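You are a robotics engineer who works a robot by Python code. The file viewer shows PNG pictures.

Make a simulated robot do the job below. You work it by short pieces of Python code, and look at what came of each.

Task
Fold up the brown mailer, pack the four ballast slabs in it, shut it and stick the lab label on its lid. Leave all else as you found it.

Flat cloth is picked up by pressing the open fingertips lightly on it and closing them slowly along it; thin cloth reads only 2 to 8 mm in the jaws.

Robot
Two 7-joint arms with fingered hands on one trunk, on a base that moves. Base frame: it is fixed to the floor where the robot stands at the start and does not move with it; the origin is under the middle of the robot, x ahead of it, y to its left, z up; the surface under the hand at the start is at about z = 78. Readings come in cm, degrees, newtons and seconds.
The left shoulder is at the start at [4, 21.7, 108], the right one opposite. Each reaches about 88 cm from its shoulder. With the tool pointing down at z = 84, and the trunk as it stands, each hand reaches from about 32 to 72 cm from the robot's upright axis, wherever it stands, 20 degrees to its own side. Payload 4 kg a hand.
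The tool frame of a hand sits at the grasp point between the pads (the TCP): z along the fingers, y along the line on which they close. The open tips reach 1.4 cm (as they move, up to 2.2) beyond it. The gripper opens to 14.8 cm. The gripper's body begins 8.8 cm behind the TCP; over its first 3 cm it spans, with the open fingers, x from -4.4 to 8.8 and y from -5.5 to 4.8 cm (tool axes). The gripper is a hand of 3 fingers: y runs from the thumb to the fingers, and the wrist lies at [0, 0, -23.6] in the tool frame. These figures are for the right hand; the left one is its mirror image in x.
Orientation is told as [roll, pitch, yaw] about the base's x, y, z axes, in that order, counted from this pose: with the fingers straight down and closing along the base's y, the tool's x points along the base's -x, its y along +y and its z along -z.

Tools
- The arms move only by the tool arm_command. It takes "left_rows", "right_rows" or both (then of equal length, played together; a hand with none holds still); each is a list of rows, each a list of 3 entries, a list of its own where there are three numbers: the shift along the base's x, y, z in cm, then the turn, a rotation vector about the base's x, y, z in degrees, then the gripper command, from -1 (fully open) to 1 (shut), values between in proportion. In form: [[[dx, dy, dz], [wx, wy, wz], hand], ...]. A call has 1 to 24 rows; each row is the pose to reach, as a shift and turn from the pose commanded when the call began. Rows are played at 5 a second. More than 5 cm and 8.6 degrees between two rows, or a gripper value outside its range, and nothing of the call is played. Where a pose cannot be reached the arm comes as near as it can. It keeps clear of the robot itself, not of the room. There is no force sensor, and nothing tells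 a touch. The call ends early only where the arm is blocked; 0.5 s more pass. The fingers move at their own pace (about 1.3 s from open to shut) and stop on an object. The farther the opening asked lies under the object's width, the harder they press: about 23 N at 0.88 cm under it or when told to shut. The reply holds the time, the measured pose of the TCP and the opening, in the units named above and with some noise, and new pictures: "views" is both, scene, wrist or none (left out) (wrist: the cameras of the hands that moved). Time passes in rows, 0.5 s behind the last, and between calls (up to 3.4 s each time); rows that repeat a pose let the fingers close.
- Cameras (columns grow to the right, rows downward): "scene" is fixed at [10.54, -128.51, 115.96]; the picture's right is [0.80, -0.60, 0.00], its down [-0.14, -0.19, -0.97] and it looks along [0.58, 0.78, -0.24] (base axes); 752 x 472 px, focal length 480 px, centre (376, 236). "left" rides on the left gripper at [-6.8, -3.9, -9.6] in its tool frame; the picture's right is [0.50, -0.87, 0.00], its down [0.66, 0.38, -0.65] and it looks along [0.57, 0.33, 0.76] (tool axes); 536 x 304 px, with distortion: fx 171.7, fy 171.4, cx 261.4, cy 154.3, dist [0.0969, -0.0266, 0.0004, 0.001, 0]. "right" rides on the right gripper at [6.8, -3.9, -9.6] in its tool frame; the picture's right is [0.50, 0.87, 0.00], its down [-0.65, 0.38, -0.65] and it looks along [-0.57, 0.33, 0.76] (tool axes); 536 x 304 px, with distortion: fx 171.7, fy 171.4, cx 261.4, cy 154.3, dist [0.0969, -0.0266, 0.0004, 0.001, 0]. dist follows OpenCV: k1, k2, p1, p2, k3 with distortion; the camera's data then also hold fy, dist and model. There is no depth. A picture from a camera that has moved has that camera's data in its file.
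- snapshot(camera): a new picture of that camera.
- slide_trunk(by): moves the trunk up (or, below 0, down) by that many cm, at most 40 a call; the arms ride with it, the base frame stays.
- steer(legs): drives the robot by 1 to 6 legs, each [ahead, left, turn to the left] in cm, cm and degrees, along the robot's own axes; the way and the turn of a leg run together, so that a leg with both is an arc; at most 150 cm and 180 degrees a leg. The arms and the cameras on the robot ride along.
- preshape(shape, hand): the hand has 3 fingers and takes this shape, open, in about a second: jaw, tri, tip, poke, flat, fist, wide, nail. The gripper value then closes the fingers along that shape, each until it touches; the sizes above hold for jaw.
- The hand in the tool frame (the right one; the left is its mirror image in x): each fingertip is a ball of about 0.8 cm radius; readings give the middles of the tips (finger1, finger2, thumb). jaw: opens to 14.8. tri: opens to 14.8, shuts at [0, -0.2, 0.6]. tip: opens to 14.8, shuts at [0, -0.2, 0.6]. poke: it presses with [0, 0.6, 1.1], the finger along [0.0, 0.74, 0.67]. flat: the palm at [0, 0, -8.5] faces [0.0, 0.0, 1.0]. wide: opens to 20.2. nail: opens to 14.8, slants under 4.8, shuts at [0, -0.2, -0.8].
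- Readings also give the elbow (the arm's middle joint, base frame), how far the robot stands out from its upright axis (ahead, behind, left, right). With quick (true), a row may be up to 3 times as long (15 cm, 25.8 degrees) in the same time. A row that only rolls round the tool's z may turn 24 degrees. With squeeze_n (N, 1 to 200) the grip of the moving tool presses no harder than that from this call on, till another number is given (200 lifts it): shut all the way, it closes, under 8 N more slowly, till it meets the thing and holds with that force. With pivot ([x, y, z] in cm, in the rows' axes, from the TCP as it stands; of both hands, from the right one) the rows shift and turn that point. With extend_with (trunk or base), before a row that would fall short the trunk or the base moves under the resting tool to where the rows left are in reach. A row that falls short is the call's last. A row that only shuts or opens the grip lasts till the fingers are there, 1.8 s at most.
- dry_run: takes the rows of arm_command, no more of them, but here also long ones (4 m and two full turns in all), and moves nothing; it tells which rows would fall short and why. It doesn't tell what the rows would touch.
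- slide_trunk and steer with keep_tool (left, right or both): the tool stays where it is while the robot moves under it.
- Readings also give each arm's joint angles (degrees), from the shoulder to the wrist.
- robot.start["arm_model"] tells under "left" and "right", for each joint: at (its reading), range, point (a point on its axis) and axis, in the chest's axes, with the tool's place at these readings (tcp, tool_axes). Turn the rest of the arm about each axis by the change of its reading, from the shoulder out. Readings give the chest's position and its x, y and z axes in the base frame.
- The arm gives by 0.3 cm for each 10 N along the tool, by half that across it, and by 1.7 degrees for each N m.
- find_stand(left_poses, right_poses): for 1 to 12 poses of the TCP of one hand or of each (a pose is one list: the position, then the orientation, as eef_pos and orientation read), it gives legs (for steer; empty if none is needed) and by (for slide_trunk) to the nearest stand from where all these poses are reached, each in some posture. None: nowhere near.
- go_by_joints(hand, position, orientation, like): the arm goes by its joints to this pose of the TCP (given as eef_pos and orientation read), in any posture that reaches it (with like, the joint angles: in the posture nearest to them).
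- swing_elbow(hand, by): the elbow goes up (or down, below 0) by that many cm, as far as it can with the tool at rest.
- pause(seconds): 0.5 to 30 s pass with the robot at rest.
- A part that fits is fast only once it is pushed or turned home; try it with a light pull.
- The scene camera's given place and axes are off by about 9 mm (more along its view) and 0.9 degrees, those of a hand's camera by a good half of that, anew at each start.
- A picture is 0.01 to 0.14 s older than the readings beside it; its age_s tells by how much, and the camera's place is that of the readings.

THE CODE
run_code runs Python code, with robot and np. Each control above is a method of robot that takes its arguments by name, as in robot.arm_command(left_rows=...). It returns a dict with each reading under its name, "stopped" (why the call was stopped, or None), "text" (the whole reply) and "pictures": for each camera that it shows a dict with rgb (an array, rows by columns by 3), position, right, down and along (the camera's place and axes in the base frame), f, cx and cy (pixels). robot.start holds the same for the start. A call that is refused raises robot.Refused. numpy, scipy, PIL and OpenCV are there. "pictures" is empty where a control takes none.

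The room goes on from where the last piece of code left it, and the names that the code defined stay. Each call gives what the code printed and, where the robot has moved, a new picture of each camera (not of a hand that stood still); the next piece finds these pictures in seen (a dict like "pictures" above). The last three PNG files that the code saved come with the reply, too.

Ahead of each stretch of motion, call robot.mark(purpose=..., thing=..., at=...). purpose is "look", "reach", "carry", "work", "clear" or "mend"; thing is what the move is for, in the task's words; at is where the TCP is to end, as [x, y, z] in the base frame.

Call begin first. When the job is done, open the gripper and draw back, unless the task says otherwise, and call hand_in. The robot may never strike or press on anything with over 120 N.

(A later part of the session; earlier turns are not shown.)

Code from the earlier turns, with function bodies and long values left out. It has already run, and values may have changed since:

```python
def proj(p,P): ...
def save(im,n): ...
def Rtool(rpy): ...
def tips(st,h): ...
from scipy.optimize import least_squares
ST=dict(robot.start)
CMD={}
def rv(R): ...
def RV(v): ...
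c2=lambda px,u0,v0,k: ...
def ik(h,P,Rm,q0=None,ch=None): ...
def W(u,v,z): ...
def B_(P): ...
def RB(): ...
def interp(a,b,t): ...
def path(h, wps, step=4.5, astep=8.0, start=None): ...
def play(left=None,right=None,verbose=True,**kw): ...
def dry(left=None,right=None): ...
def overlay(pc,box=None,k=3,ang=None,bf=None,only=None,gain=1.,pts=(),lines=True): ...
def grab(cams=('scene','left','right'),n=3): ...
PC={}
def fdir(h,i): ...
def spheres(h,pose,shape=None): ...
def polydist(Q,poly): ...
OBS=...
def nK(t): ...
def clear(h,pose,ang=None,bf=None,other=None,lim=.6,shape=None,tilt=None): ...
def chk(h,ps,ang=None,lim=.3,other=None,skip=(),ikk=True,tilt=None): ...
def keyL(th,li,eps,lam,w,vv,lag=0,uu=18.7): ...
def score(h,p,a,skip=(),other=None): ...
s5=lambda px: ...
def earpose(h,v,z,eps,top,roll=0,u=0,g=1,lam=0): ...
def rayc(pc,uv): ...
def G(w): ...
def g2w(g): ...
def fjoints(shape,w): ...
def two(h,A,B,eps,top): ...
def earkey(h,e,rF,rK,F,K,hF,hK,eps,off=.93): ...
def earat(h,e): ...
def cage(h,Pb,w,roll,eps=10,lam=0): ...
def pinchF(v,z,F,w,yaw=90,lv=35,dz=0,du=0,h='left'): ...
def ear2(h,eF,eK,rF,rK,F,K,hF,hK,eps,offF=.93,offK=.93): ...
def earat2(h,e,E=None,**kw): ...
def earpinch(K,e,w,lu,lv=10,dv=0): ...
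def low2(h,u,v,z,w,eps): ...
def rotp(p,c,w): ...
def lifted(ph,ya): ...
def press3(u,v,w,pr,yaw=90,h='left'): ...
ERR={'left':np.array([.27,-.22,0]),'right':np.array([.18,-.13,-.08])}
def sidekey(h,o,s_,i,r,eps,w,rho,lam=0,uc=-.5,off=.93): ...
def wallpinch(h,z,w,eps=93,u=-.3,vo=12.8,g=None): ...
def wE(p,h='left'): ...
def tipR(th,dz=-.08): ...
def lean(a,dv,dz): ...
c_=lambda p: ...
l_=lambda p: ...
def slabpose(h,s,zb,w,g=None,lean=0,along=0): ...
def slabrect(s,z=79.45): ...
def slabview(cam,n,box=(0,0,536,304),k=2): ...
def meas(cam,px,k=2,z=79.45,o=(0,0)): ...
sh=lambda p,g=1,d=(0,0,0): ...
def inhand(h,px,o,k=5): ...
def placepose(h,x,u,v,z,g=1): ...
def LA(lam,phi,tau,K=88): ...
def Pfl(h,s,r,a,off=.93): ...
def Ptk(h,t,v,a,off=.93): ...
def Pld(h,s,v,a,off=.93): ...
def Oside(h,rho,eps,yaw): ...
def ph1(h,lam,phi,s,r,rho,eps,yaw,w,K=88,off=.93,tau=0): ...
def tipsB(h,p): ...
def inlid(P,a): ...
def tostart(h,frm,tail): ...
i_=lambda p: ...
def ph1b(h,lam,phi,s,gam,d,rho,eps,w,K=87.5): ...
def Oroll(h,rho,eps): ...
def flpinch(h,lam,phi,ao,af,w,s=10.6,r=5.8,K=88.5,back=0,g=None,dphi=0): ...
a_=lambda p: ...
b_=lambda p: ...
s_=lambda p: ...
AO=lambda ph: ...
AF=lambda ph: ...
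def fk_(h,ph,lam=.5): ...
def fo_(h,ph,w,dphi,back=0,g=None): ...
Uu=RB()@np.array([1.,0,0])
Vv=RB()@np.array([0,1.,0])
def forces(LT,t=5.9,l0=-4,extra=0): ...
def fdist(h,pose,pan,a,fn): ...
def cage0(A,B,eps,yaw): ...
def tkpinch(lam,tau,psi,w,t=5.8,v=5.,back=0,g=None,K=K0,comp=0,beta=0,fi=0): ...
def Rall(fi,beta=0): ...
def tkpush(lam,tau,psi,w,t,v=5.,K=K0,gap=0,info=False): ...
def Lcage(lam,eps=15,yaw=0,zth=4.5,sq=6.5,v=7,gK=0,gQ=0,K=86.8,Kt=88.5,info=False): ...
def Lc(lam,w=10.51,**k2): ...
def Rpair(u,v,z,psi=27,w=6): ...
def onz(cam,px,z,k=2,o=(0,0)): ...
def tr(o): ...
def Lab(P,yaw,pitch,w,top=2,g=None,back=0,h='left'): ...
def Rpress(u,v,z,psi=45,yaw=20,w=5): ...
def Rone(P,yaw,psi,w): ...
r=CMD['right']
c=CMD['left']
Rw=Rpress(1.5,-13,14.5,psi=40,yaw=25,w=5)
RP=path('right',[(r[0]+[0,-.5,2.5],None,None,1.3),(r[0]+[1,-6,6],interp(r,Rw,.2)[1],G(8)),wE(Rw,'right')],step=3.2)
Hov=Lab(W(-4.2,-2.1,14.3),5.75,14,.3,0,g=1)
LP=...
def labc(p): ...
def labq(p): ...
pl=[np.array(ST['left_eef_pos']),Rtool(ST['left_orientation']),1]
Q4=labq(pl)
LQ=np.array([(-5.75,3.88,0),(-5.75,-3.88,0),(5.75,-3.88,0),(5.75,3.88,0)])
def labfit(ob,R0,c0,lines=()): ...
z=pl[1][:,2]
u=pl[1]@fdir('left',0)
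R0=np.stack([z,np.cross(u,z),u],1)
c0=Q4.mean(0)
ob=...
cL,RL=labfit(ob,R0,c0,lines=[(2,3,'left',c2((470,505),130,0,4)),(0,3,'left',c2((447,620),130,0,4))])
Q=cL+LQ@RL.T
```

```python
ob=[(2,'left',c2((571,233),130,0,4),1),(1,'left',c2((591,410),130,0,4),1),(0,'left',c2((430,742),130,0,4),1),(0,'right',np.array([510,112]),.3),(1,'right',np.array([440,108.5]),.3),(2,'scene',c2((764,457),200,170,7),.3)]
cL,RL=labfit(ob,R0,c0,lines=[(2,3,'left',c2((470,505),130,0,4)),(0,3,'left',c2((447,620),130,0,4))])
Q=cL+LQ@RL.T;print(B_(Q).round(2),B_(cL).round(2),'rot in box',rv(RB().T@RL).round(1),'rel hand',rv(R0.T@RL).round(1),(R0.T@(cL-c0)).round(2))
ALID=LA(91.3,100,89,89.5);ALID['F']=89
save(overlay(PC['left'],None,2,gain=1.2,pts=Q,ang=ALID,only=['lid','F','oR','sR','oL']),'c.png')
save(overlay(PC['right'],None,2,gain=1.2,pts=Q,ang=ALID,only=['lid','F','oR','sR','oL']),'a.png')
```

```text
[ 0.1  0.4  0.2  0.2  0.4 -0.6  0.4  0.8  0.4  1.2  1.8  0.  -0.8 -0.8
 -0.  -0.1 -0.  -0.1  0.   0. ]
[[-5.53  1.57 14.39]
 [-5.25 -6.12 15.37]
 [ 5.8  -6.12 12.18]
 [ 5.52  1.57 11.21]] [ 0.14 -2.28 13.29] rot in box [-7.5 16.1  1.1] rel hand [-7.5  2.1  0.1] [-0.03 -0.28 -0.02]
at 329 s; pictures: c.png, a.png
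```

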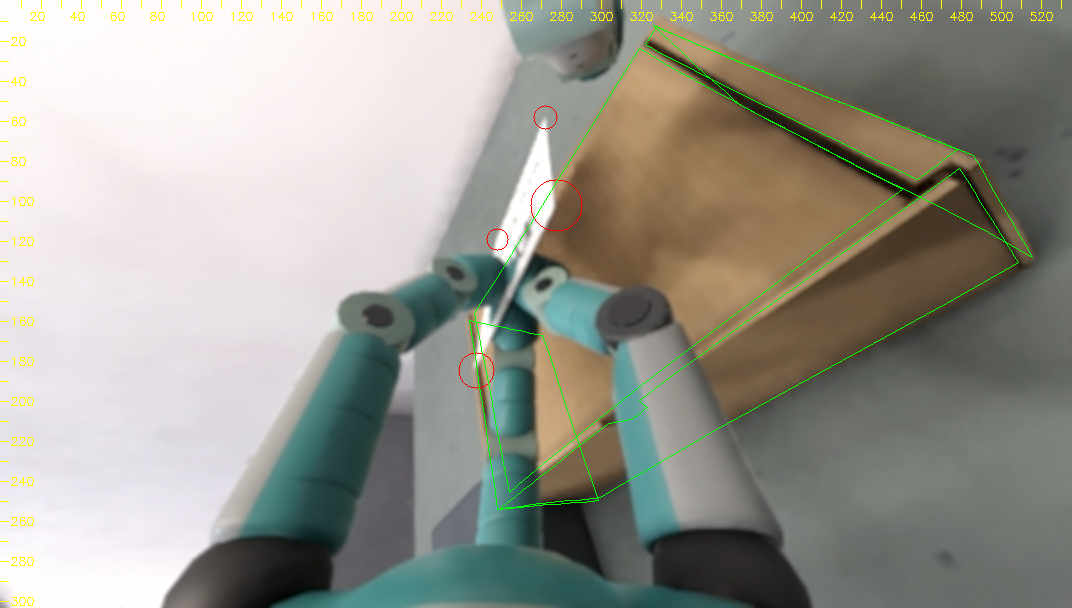

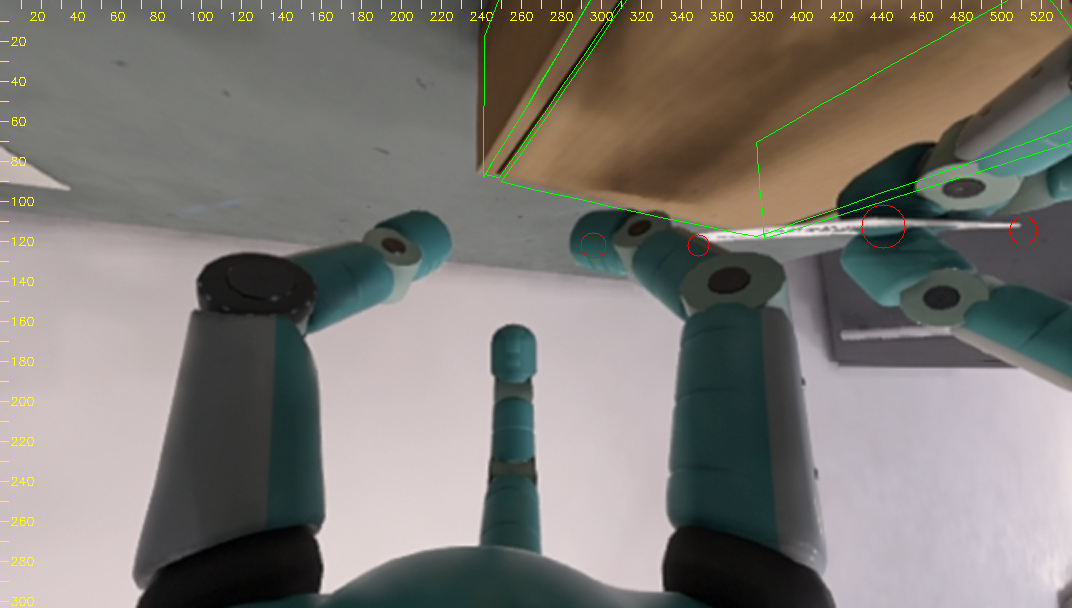

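```python
Rrel=pl[1].T@RL;crel=pl[1].T@(cL-pl[0])
def place(uf,v,zf,pitch,roll):
    Rl=RB()@RV([0,pitch,0])@RV([roll,0,0]);cl=W(uf,v,zf)-Rl@np.array([5.75,0,0]);Rm=Rl@Rrel.T
    return [cl-Rm@crel,Rm,1],cl,Rl
for pitch,roll in((15,-2),(17,-2),(17,0),(19,-1)):
    p,cl,Rl=place(6.05,-2.1,8.75,pitch,roll);print(pitch,roll,B_(cl+LQ@Rl.T).round(1).tolist(),clear('left',p,ALID,lim=.9),'open',clear('left',[p[0]+[0,0,.3],p[1],G(2.2)],ALID,lim=.9))
Pl,cl,Rl=place(6.05,-2.1,8.75,17,-1.5)
Pin=cl+Rl@np.array([1.75,0,.82])
for yaw,psi,w in((55,48,7),(50,45,7),(45,42,7),(60,50,7)):
    p=Rone(Pin,yaw,psi,w);print(yaw,psi,ik('right',p[0],p[1]),clear('right',p,ALID,lim=2.5,other=Pl))
    _,C_,r_=spheres('right',p);d=polydist((C_-cl)@Rl,[(-5.75,-3.88),(5.75,-3.88),(5.75,3.88),(-5.75,3.88)])-r_;print([(n,round(x,1)) for n,x in zip(_,d) if x<1])
```

```text
15 -2 [[-5.1, 1.8, 11.6], [-5.0, -6.0, 11.9], [6.1, -6.0, 8.9], [6.0, 1.8, 8.6]] {'f2mid/F': 0.8, 'thprox/F': 0.4, 'thmid/F': 0.3, 'thmid/lid': 0.6, 'thmid/tuck': 0.7} open {'f2mid/F': 0.8, 'thprox/F': 0.5, 'thmid/F': 0.1, 'thmid/lid': 0.4, 'thdist/lid': 0.8, 'thmid/tuck': 0.4}
17 -2 [[-5.0, 1.8, 12.0], [-4.9, -6.0, 12.2], [6.1, -6.0, 8.9], [6.0, 1.8, 8.6]] {'thprox/F': 0.9, 'thmid/F': 0.8} open {'thmid/F': 0.6, 'thmid/lid': 0.8, 'thmid/tuck': 0.9}
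17 0 [[-4.9, 1.8, 12.1], [-4.9, -6.0, 12.1], [6.1, -6.0, 8.8], [6.1, 1.8, 8.8]] {'thprox/F': 0.8, 'thmid/F': 0.7} open {'thprox/F': 0.8, 'thmid/F': 0.5, 'thmid/lid': 0.7, 'thmid/tuck': 0.8}
19 -1 [[-4.8, 1.8, 12.4], [-4.8, -6.0, 12.6], [6.1, -6.0, 8.8], [6.0, 1.8, 8.7]] {} open {}
55 48 (array([  86. ,    2.8,  -75.7,   43.7, -109.3,   57.8,   32.3]), 0.01) {'f1mid/lid': 1.8, 'f1dist/lid': 1.6, 'f1tip/lid': 1.4, 'f1prox/otherhand': 1.9, 'f1mid/otherhand': 1.8}
[('f1prox', np.float64(1.0)), ('f1mid', np.float64(0.7)), ('f1mid', np.float64(0.2)), ('f1mid', np.float64(-0.2)), ('f1dist', np.float64(-0.1)), ('f1tip', np.float64(0.0))]
50 45 (array([  88. ,    0.8,  -79.1,   42. , -112.2,   59.3,   39.6]), 0.01) {'f1mid/lid': 1.9, 'f1dist/lid': 1.7, 'f1tip/lid': 1.4, 'f1prox/otherhand': 1.6, 'f1mid/otherhand': 1.5}
[('f1mid', np.float64(0.8)), ('f1mid', np.float64(0.4)), ('f1mid', np.float64(-0.1)), ('f1dist', np.float64(-0.0)), ('f1tip', np.float64(0.0))]
45 42 (array([  89.6,   -2. ,  -81.3,   38.2, -114.6,   62. ,   44.4]), 0.01) {'f1mid/lid': 2.0, 'f1dist/lid': 1.7, 'f1tip/lid': 1.4, 'f1prox/otherhand': 1.2, 'f1mid/otherhand': 1.2}
[('f1mid', np.float64(1.0)), ('f1mid', np.float64(0.5)), ('f1mid', np.float64(-0.0)), ('f1dist', np.float64(0.0)), ('f1tip', np.float64(0.0))]
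60 50 (array([  84.3,    3. ,  -71.3,   42. , -106.3,   58.9,   21.9]), 0.01) {'f1mid/lid': 1.7, 'f1dist/lid': 1.6, 'f1tip/lid': 1.4, 'f1prox/otherhand': 2.3, 'f1mid/otherhand': 2.1}
[('f1prox', np.float64(0.9)), ('f1mid', np.float64(0.6)), ('f1mid', np.float64(0.2)), ('f1mid', np.float64(-0.2)), ('f1dist', np.float64(-0.1)), ('f1tip', np.float64(0.0))]
at 329 s; pictures: none, as the robot has not moved
```

```python
ERR['left']=np.array([-.02,-.1,-.07]);ERR['right']=np.array([0,-.35,.25])
Pl,cl,Rl=place(6.2,-2.1,8.8,17,-1.5);Pin=cl+Rl@np.array([1.5,0,.82])
Rh=Rone(Pin+[0,0,1.0],52,50,10.5);print(ik('right',Rh[0],Rh[1]),clear('right',Rh,ALID,lim=2.5,other=Pl))
nm,C_,r_=spheres('right',Rone(Pin,52,50,10.5));d=polydist((C_-cl)@Rl,[(-5.75,-3.88),(5.75,-3.88),(5.75,3.88),(-5.75,3.88)])-r_;print([(n,round(float(x),1)) for n,x in zip(nm,d) if x<1])
LP=path('left',[wE(Pl)+[.55]])
r=CMD['right'];mid=interp(r,wE(Rh,'right'),.6);mid[0]=mid[0]+[0,0,1.8]
RP=path('right',[mid,wE(Rh,'right')],step=2.5)
print(len(LP),len(RP));chk('right',RP,ALID,lim=1.2,other=LP);chk('left',LP,ALID,lim=.6)
for i,p in enumerate(RP):
    l_=LP[min(i,len(LP)-1)];nm,C_,r_=spheres('right',p);print(round(float((polydist((C_-(l_[0]+l_[1]@crel))@(l_[1]@Rrel),[(-5.75,-3.88),(5.75,-3.88),(5.75,3.88),(-5.75,3.88)])-r_).min()),1),end=' ')
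dry(left=LP,right=RP)
```

```text
(array([  88.1,    2.2,  -76.5,   44. , -110.7,   56.1,   38.3]), 0.01) {'f1prox/otherhand': 1.9, 'f1mid/otherhand': 1.8, 'f1dist/otherhand': 2.4}
[('f1mid', 0.9), ('f1mid', 0.4), ('f1dist', 0.2), ('f1tip', 0.0)]
6 10
last q [  89.7    3.1  -80.9   44.8 -106.1   54.1   39.3]
last q [ 43.2  11.7 -45.8 104.7  10.6 -88.4 129. ]
2.4 2.0 1.9 2.1 2.6 3.1 2.6 2.1 1.6 1.3 every row is in reach
left fingertips at the last pose, as now bent (base frame): [[56.8, -23.6, 90.2], [56.4, -23.1, 89.0], [56.6, -24.2, 89.0]]
right fingertips at the last pose, as now bent (base frame): [[63.6, -22.0, 92.2], [63.4, -17.9, 96.0], [67.9, -21.3, 96.0]]
at 329 s; pictures: scene
```

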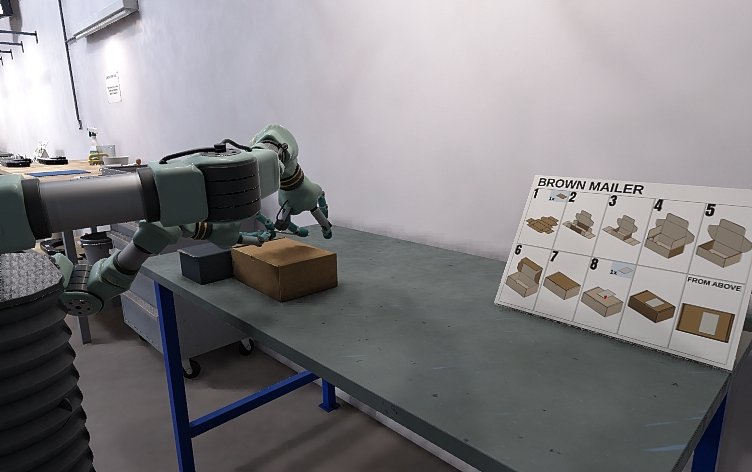

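```python
robot.mark(purpose='carry',thing='lab label',at=[float(x) for x in Pl[0]])
play(left=LP,right=RP)
grab()
pl=[np.array(ST['left_eef_pos']),Rtool(ST['left_orientation']),1];cL=pl[0]+pl[1]@crel;RL=pl[1]@Rrel;Q=cL+LQ@RL.T;print(B_(Q).round(2))
print('R tip rel label',((tips(ST,'right')[0]-cL)@RL).round(2))
save(overlay(PC['scene'],(220,190,350,310),8,gain=1.2,lines=False,pts=Q),'a.png')
save(overlay(PC['right'],(180,0,480,220),4,gain=1.2,pts=Q,ang=ALID,only=['lid']),'b.png')
save(overlay(PC['left'],(130,0,400,250),4,gain=1.2,pts=Q,ang=ALID,only=['lid']),'c.png')
```

```text
left pos [55.98, -23.62, 89.61] err [-0.08  0.11  0.03] rerr [-0.1 -0.1 -0.1] w 0.0 q [42.5, 11.5, -45.0, 106.1, 10.6, -89.1, 128.4] tips [[-0.61, 0.46, 0.61], [0.66, 0.21, 0.56], [0.02, -0.75, 0.6]]
right pos [64.74, -20.94, 95.18] err [ 0.11 -0.   -0.02] rerr [ 0.   0.2 -0. ] w 10.13 q [90.2, 3.8, -81.7, 46.9, -106.6, 53.7, 41.5] tips [[5.19, 3.08, 0.61], [-5.14, 3.06, 0.59], [0.03, -6.04, 0.66]]
t 332.3 stopped None chest [-9.49, -37.21, 107.35]
[[-4.92  1.8  12.02]
 [-4.87 -5.95 12.23]
 [ 6.13 -5.98  8.88]
 [ 6.09  1.78  8.68]]
R tip rel label [ 1.23 -0.34  2.06]
at 332 s; pictures: scene, right, left, a.png, b.png, c.png
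```

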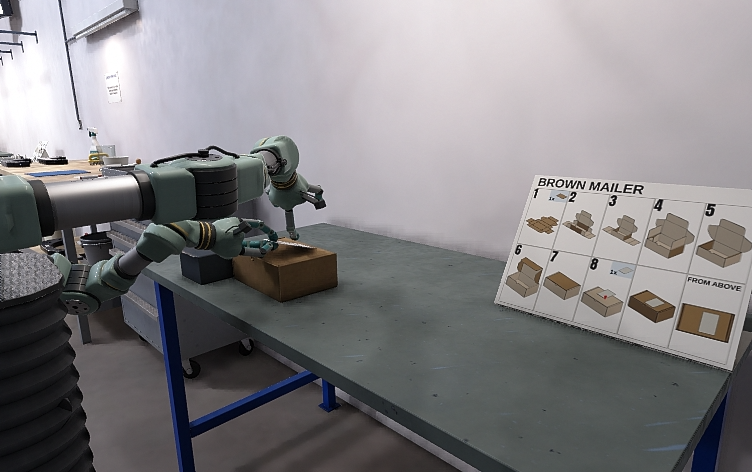

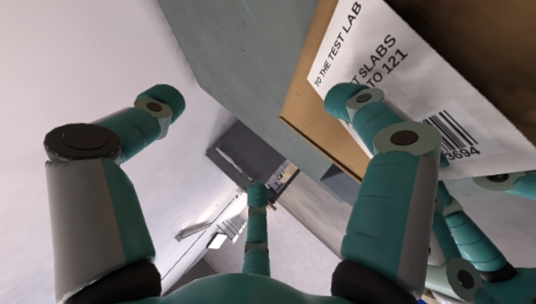

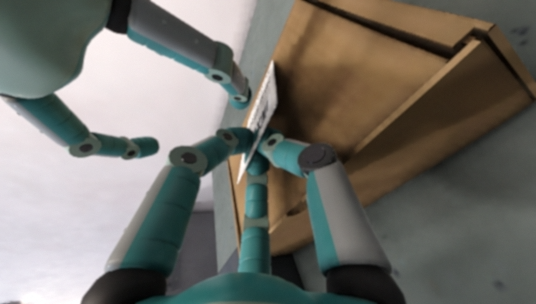

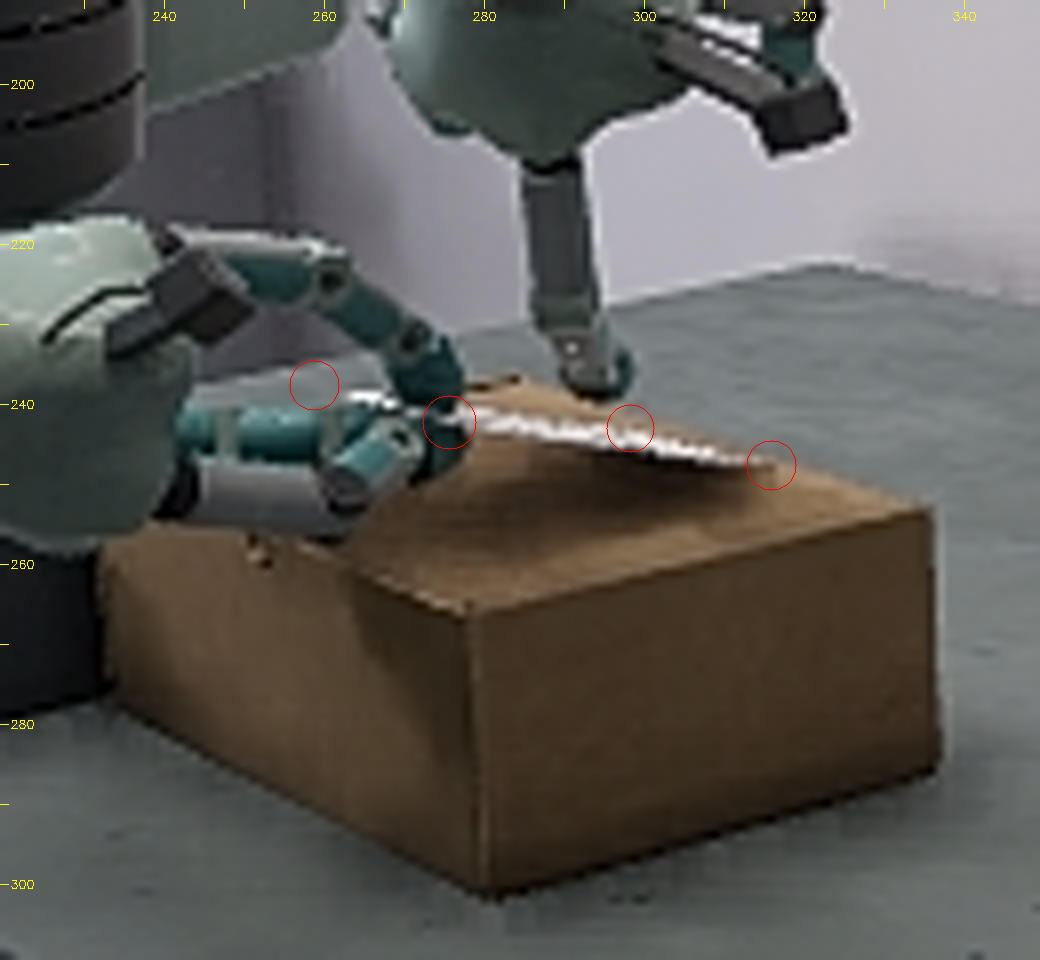

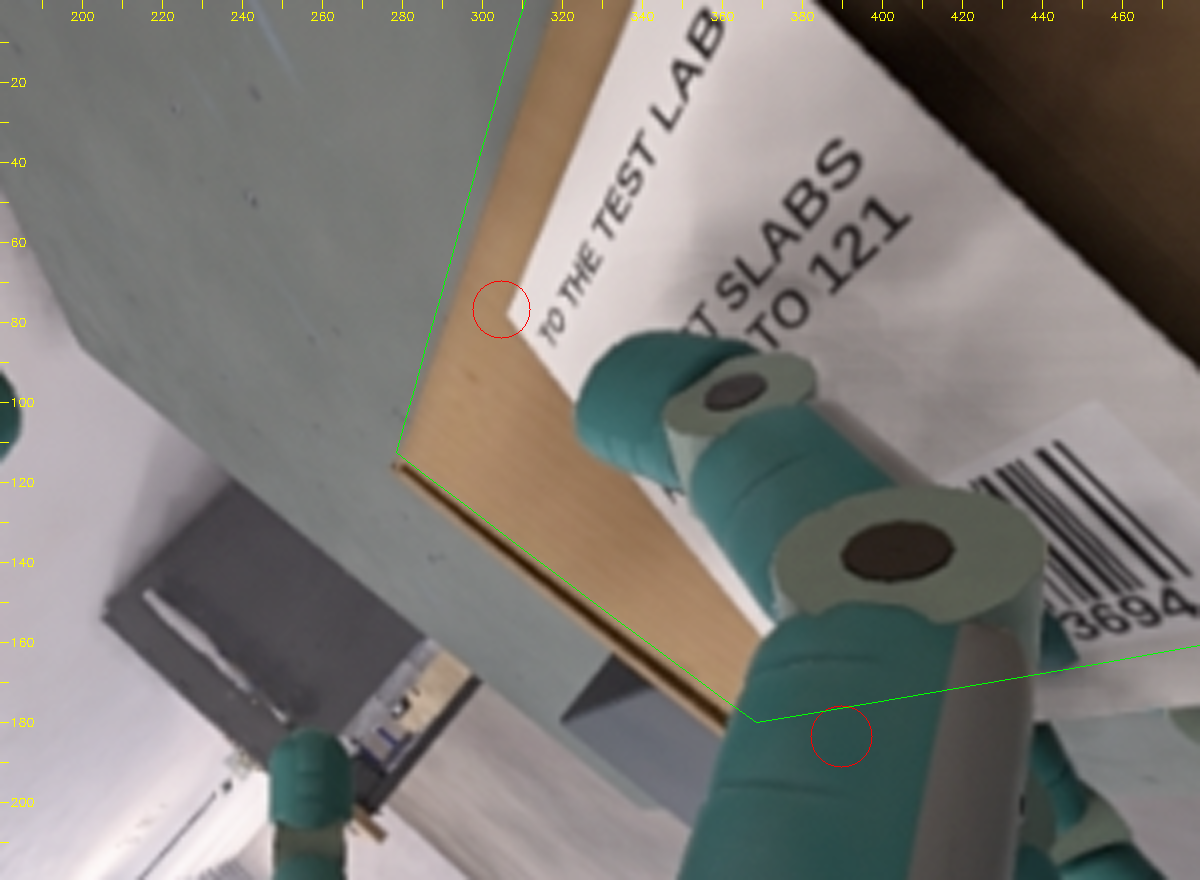

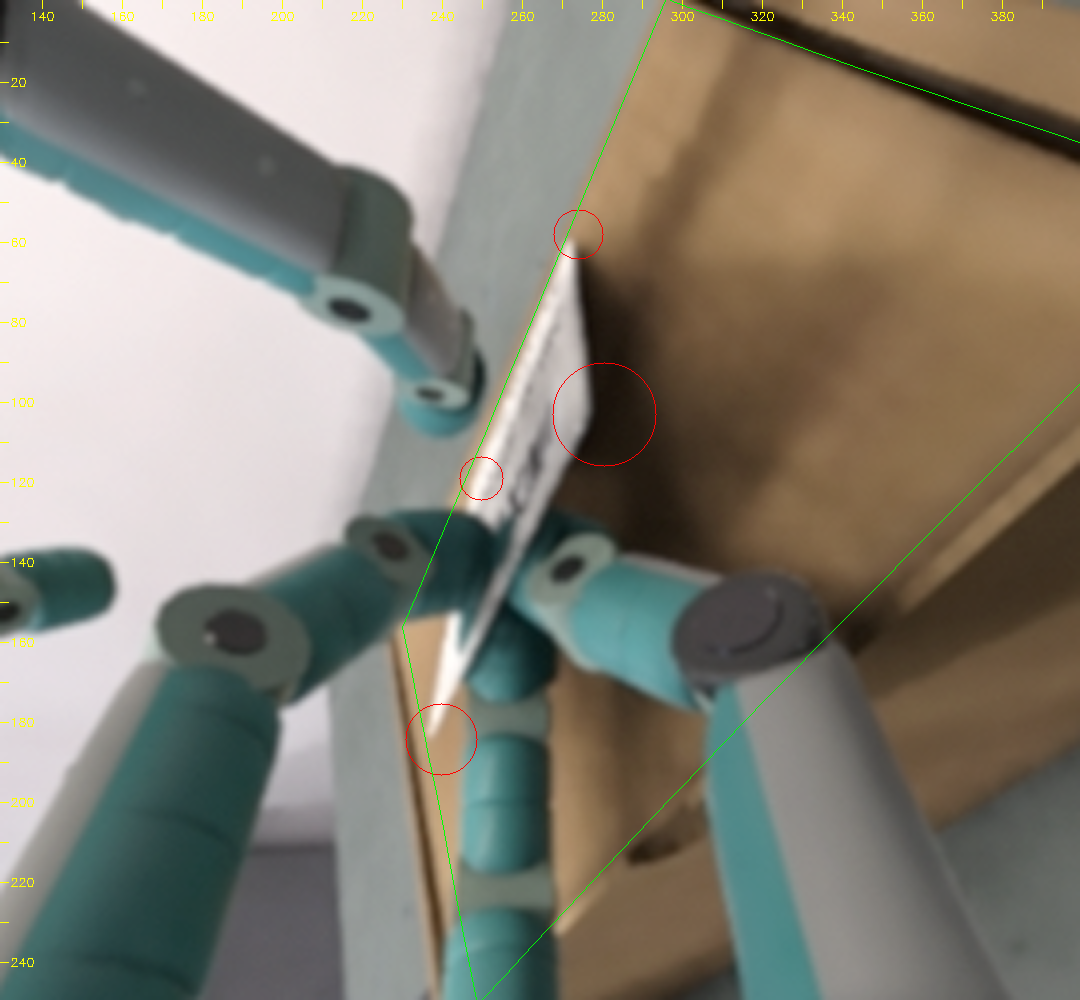

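```python
c=CMD['left'];r=CMD['right']
LP=[[c[0]+[0,0,.25],c[1],G(2.0)]]*2;RP=[[r[0]+[0,0,-.3],r[1],r[2]],[r[0]+[0,0,-.6],r[1],r[2]]]
robot.mark(purpose='work',thing='lab label',at=[float(x) for x in LP[-1][0]])
play(left=LP,right=RP)
grab()
print('L tips',B_(tips(ST,'left')).round(2),'R tip',B_(tips(ST,'right')[0]).round(2))
save(overlay(PC['scene'],(220,190,350,310),8,gain=1.2,lines=False,pts=Q),'a.png')
save(overlay(PC['right'],(236,0,536,220),4,gain=1.2,pts=Q,ang=ALID,only=['lid']),'b.png')
save(overlay(PC['left'],(130,0,400,250),4,gain=1.2,pts=Q,ang=ALID,only=['lid']),'c.png')
```

```text
left pos [56.02, -23.56, 89.96] err [-0.04  0.17  0.13] rerr [-0.1 -0.1 -0.1] w 1.57 q [42.7, 11.3, -44.7, 106.2, 10.9, -89.5, 128.1] tips [[-1.17, 0.89, 0.63], [1.27, 0.48, 0.46], [-0.01, -1.59, 0.45]]
right pos [64.69, -20.76, 94.32] err [ 0.06  0.18 -0.28] rerr [ 0.   0.2 -0. ] w 10.13 q [89.5, 3.7, -81.8, 46.9, -106.7, 53.1, 41.6] tips [[5.19, 3.08, 0.61], [-5.14, 3.06, 0.59], [0.03, -6.04, 0.66]]
t 333.2 stopped None chest [-9.49, -37.21, 107.35]
L tips [[-3.14 -1.67 13.12]
 [-3.86 -0.56 11.02]
 [-3.93 -2.99 10.85]] R tip [ 2.35 -2.19 11.21]
at 333 s; pictures: scene, right, left, a.png, b.png, c.png
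```

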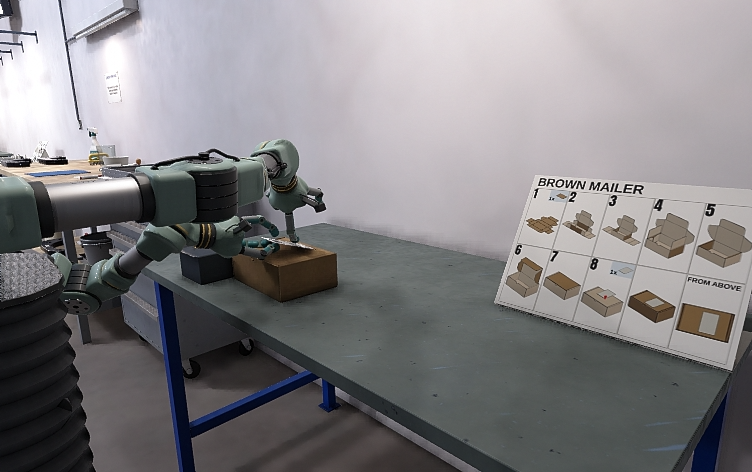

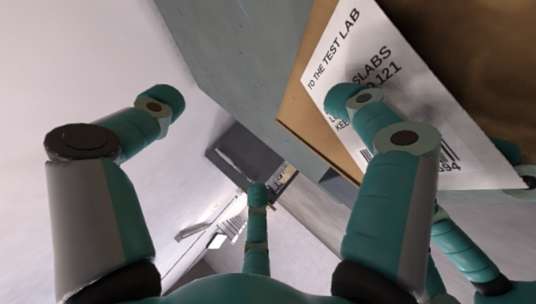

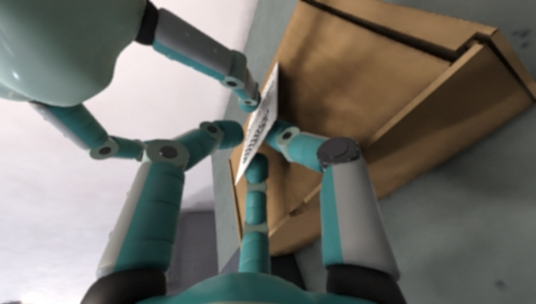

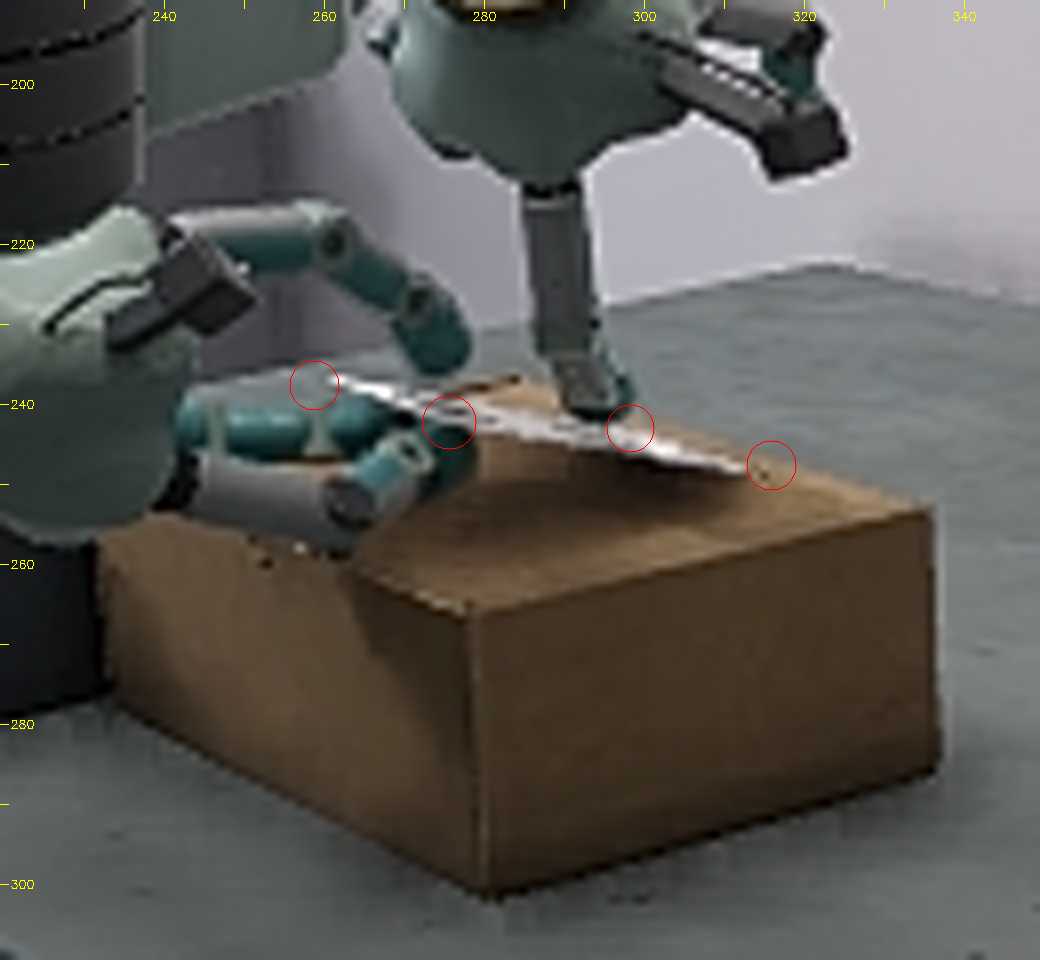

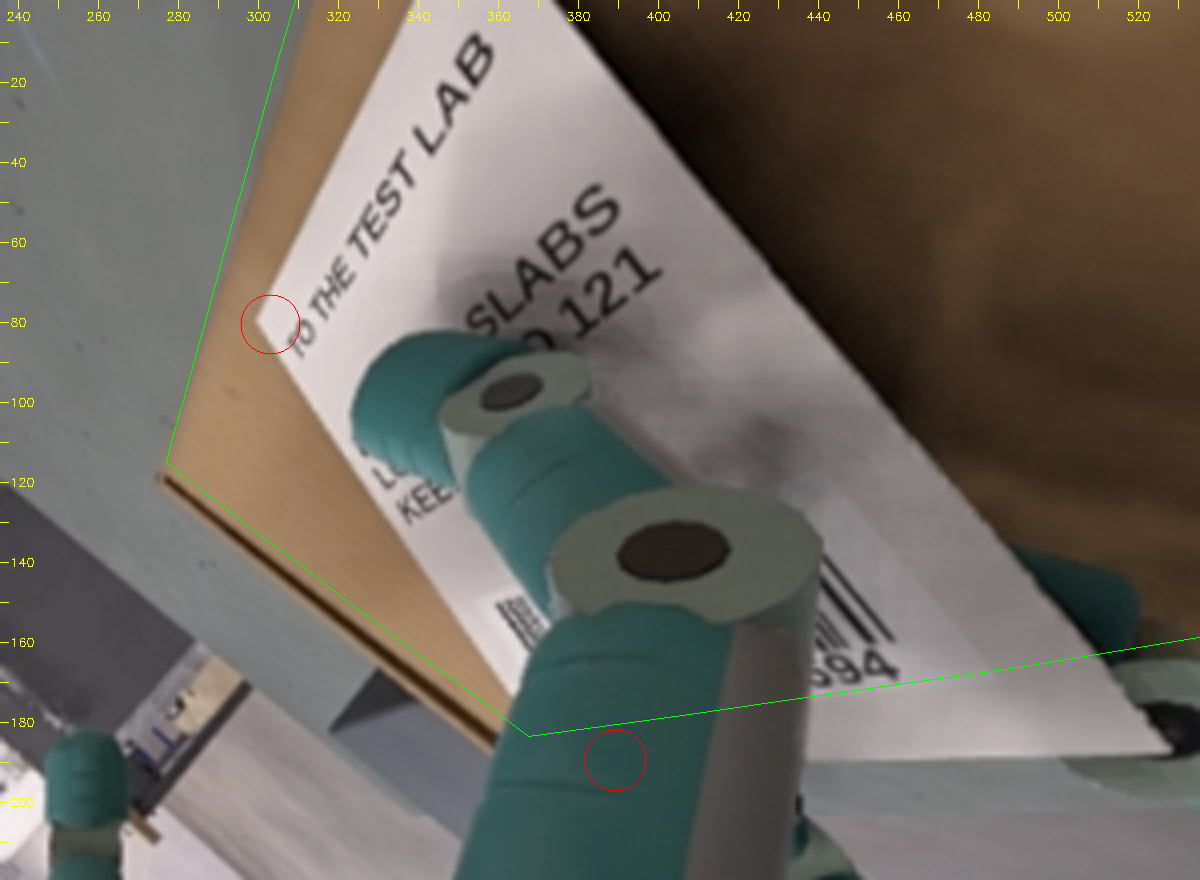

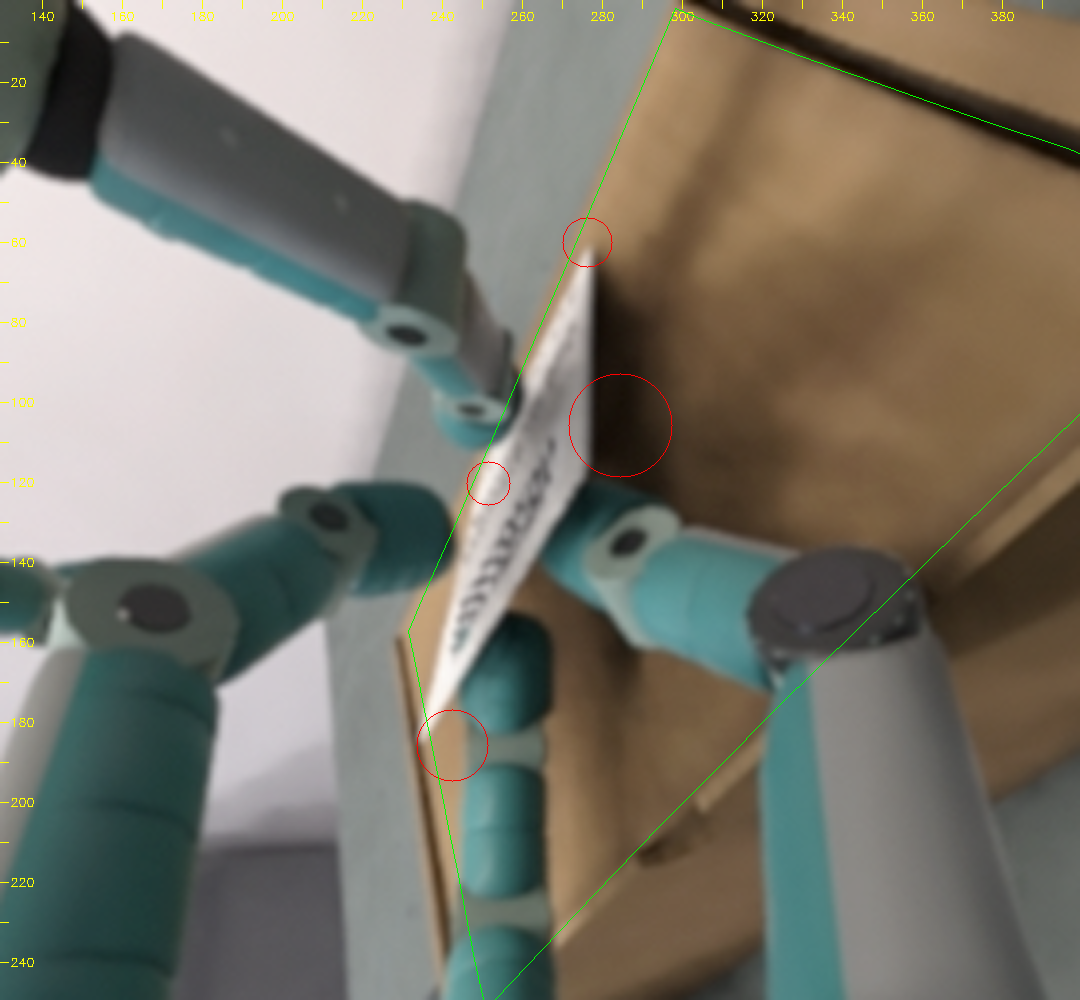

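```python
ob=[(2,'left',c2((591,246),130,0,4),1),(1,'left',c2((590,470),130,0,4),1),(0,'left',c2((421,742),130,0,4),1),(3,'right',c2((257,319),236,0,4),.7),(1,'right',c2((1175,754),236,0,4),.25),(2,'scene',c2((760,472),220,190,8),.3)]
c1,R1=labfit(ob,RL,cL,lines=[(1,2,'right',c2((553,0),236,0,4)),(2,3,'right',c2((410,0),236,0,4)),(0,3,'right',c2((515,692),236,0,4))])
Q=c1+LQ@R1.T;print(B_(Q).round(2),B_(c1).round(2),rv(RB().T@R1).round(1))
print('R tip',((tips(ST,'right')[0]-c1)@R1).round(2),'L tips',((tips(ST,'left')-c1)@R1).round(2))
```

```text
[ 0.2 -0.1 -0.1 -0.4  0.2  1.1 -0.5 -0.2 -0.1 -0.3  0.2 -0.1 -0.4 -0.1
  0.6  0.   0.2  0.1  0.   0.  -0. ]
[[-4.45  2.51 12.38]
 [-4.98 -5.23 12.39]
 [ 5.92 -5.98  8.81]
 [ 6.45  1.77  8.79]] [ 0.73 -1.73 10.59] [ 0.5 18.2 -3.9]
R tip [ 1.37 -0.35  1.1 ] L tips [[-4.46 -0.2   1.19]
 [-4.57  0.85 -1.05]
 [-4.42 -1.57 -1.18]]
at 333 s; pictures: none, as the robot has not moved
```

```python
c=CMD['left'];r=CMD['right']
l1=[c[0]-Vv*.6,c[1],c[2]];r1=[r[0]+[0,0,-.55]-Uu*.12,r[1],r[2]]
LP=[interp(c,l1,.5),l1,l1,l1]+[[l1[0]-Uu*d+[0,0,z],c[1],c[2]] for d,z in((.7,0),(1.5,0),(2.4,0),(3.6,0),(5.2,.2),(7,.6))]
RP=[r,r,interp(r,r1,.6),r1]
chk('left',LP,ALID,lim=.5,other=RP)
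robot.mark(purpose='clear',thing='lab label',at=[float(x) for x in LP[-1][0]])
play(left=LP,right=RP)
grab()
Qf=np.array([W(.45+a,-2.1+b,8.65) for a,b,_ in LQ])
save(overlay(PC['scene'],(220,190,350,310),8,gain=1.2,lines=False,pts=Qf),'a.png')
save(overlay(PC['right'],(236,0,536,220),4,gain=1.2,pts=Qf,ang=ALID,only=['lid']),'b.png')
save(overlay(PC['left'],(130,0,400,250),4,gain=1.2,pts=Qf,ang=ALID,only=['lid']),'c.png')
```

```text
6 {'thmid/F': 0.5} 
last q [  35.9    9.4  -44.2  119.5   11.2 -101.6  128.3]
left pos [49.3, -25.06, 90.23] err [ 0.15 -0.03 -0.2 ] rerr [-0.1 -0.1 -0.2] w 1.95 q [35.7, 9.7, -44.3, 120.2, 11.1, -101.6, 128.5] tips [[-1.43, 0.92, 0.65], [1.56, 0.89, 0.63], [-0.05, -1.81, 0.67]]
right pos [64.52, -20.73, 93.96] err [ 0.    0.22 -0.09] rerr [ 0.   0.1 -0. ] w 10.13 q [89.0, 3.8, -82.0, 47.3, -107.1, 52.5, 42.3] tips [[5.19, 3.08, 0.61], [-5.14, 3.06, 0.59], [0.03, -6.04, 0.66]]
t 336.0 stopped None chest [-9.6, -37.36, 107.39]
at 336 s; pictures: scene, right, left, a.png, b.png, c.png
```

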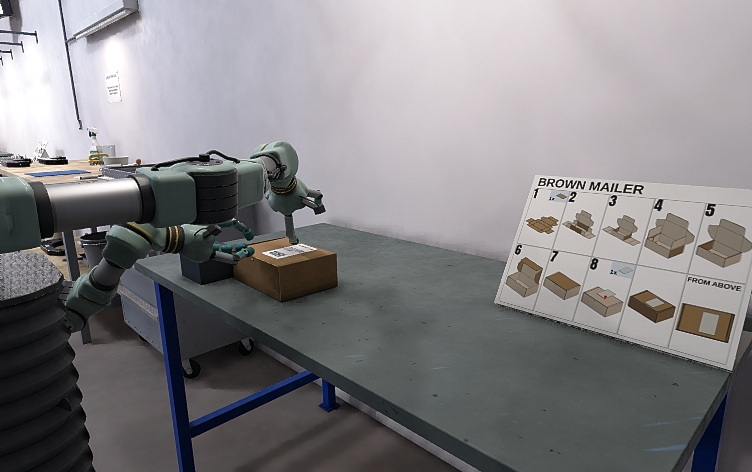

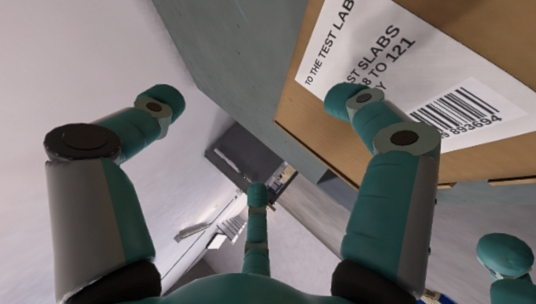

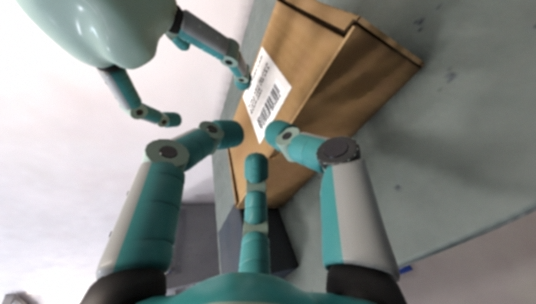

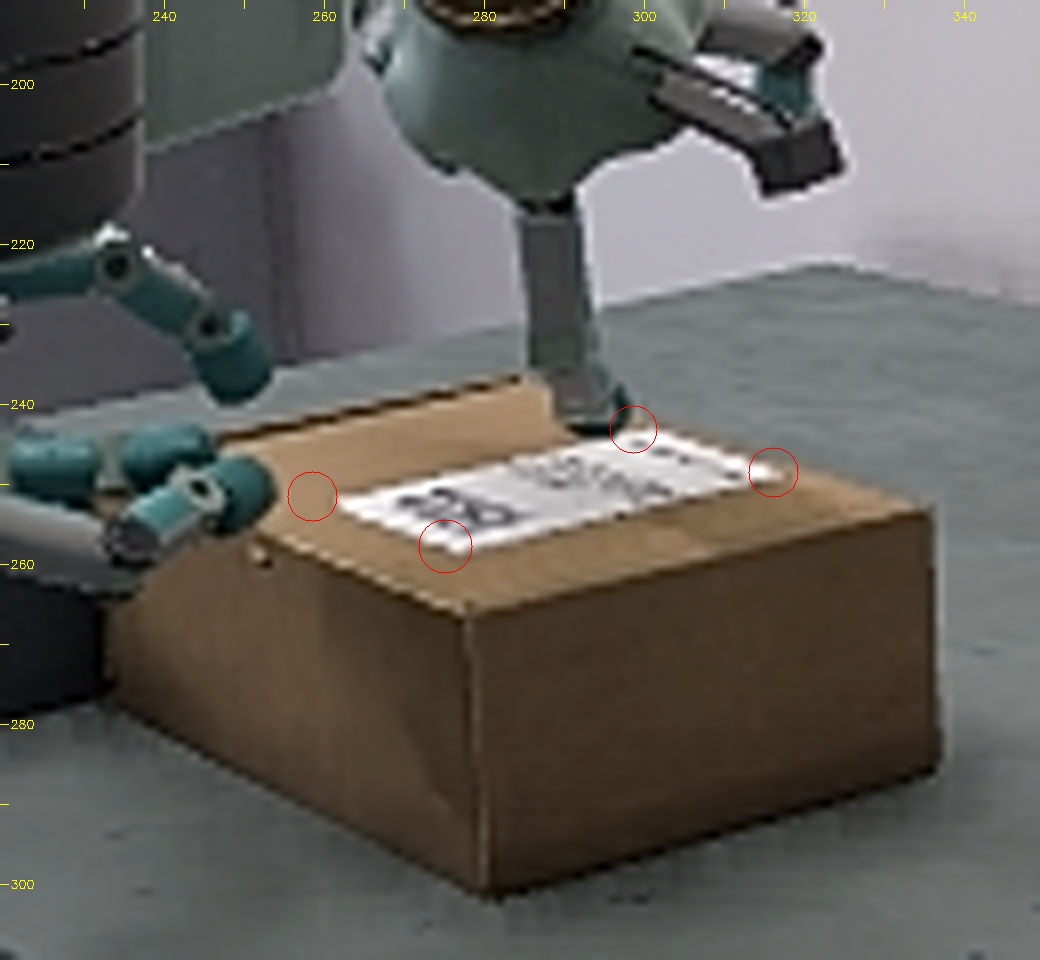

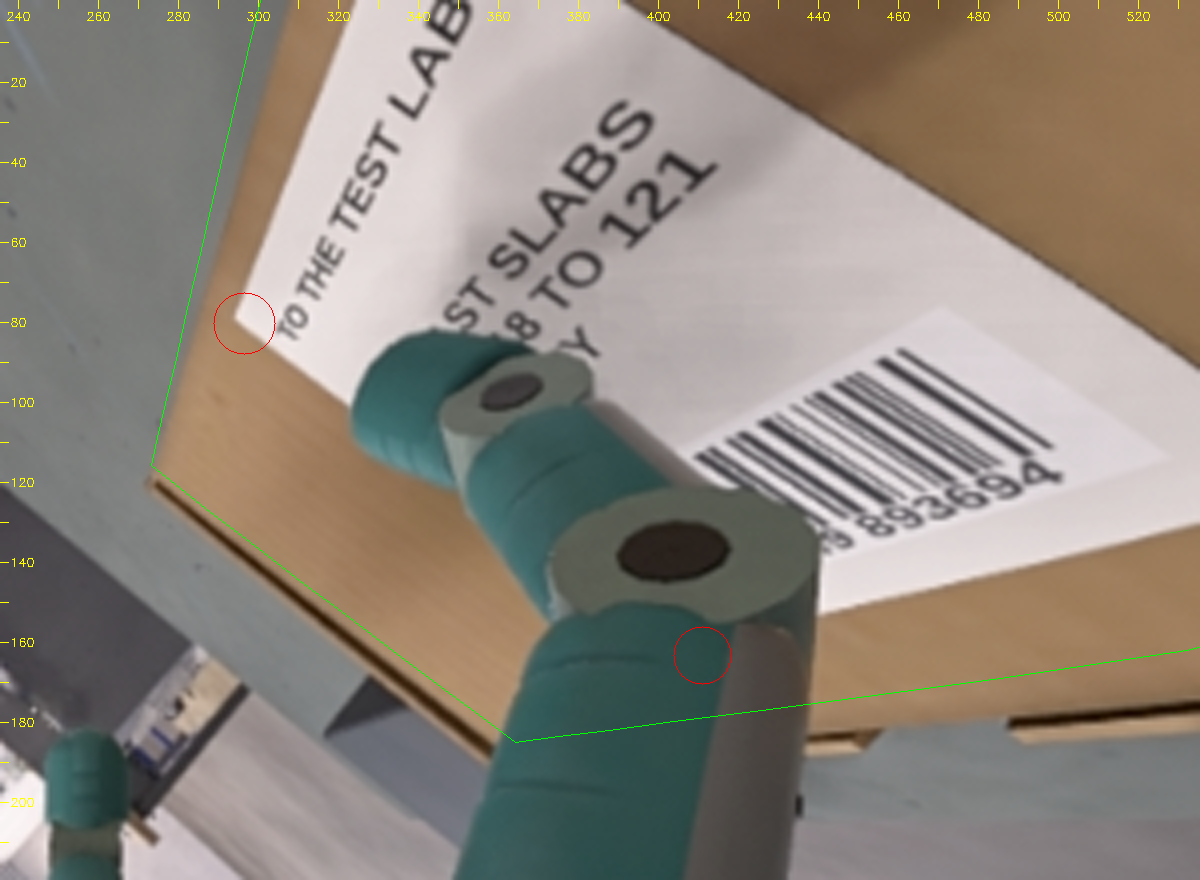

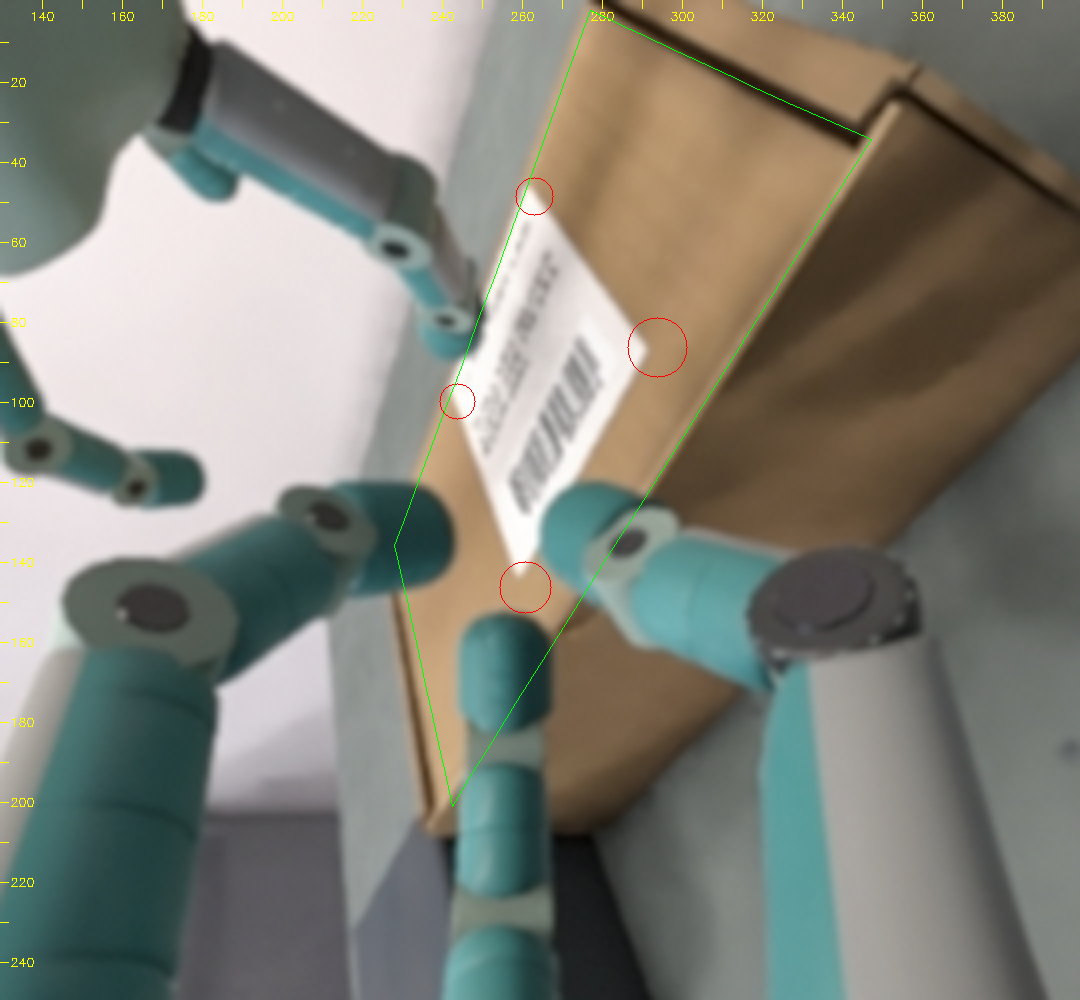

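```python
ERR['right']=np.array([0,-.2,.12])
hb=np.array([np.cos(np.radians(52)),np.sin(np.radians(52)),0])
c=CMD['left'];r=CMD['right']
RP=[wE(Rone(W(u,-2.1,z)-hb*b,52,50,10.5),'right') for u,z,b in((1.3,10.3,0),(.8,9.75,0),(.8,9.3,0),(.8,8.9,.12),(.8,8.5,.28),(.8,8.5,.28),(.8,8.5,.28))]
for p in RP:p[2]=r[2]
Lback=Lab(np.array([42.,-17.,93.5]),5.75,8,4,0)
LP=path('left',[(c[0]-Uu*3+Vv*1.5+[0,0,1.5],None,G(3)),Lback],step=2.2)
chk('left',LP,ALID,lim=1.5,other=RP,skip=('table',));print(len(LP));dry(left=LP,right=RP)
robot.mark(purpose='work',thing='lab label',at=[float(x) for x in RP[-1][0]])
play(left=LP,right=RP,squeeze_n=200)
print('R tip',B_(tips(ST,'right')[0]).round(2))
grab()
save(overlay(PC['scene'],(220,190,350,310),8,gain=1.2,lines=False,pts=Qf),'a.png')
save(overlay(PC['right'],(236,0,536,220),4,gain=1.2,pts=Qf,ang=ALID,only=['lid']),'b.png')
save(overlay(PC['left'],(200,0,400,160),5,gain=1.2,pts=Qf,ang=ALID,only=['lid']),'c.png')
```

```text
last q [ 25.7  21.7 -37.5 139.3  10.6 -99.6 131.4]
6
every row is in reach
left fingertips at the last pose, as now bent (base frame): [[42.3, -16.9, 94.5], [41.8, -15.4, 91.9], [42.1, -18.6, 91.9]]
right fingertips at the last pose, as now bent (base frame): [[60.9, -23.7, 86.7], [60.3, -15.9, 93.6], [68.5, -22.3, 93.6]]
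left pos [41.53, -17.03, 92.83] err [ 0.07  0.02 -0.04] rerr [ 0.1  0.3 -0.2] w 4.01 q [25.7, 21.5, -37.6, 140.0, 11.0, -100.6, 131.3] tips [[-2.45, 1.45, 0.64], [2.39, 1.37, 0.58], [-0.02, -2.84, 0.6]]
right pos [62.94, -20.91, 92.05] err [0.04 0.28 0.31] rerr [ 0. -0. -0.] w 10.29 q [87.3, 6.8, -83.8, 55.3, -111.4, 50.3, 50.0] tips [[5.06, 2.91, 0.67], [-5.14, 3.06, 0.59], [0.03, -6.04, 0.66]]
t 338.9 stopped None chest [-9.7, -37.23, 107.51]
R tip [ 0.79 -2.09  9.05]
at 339 s; pictures: scene, right, left, a.png, b.png, c.png
```

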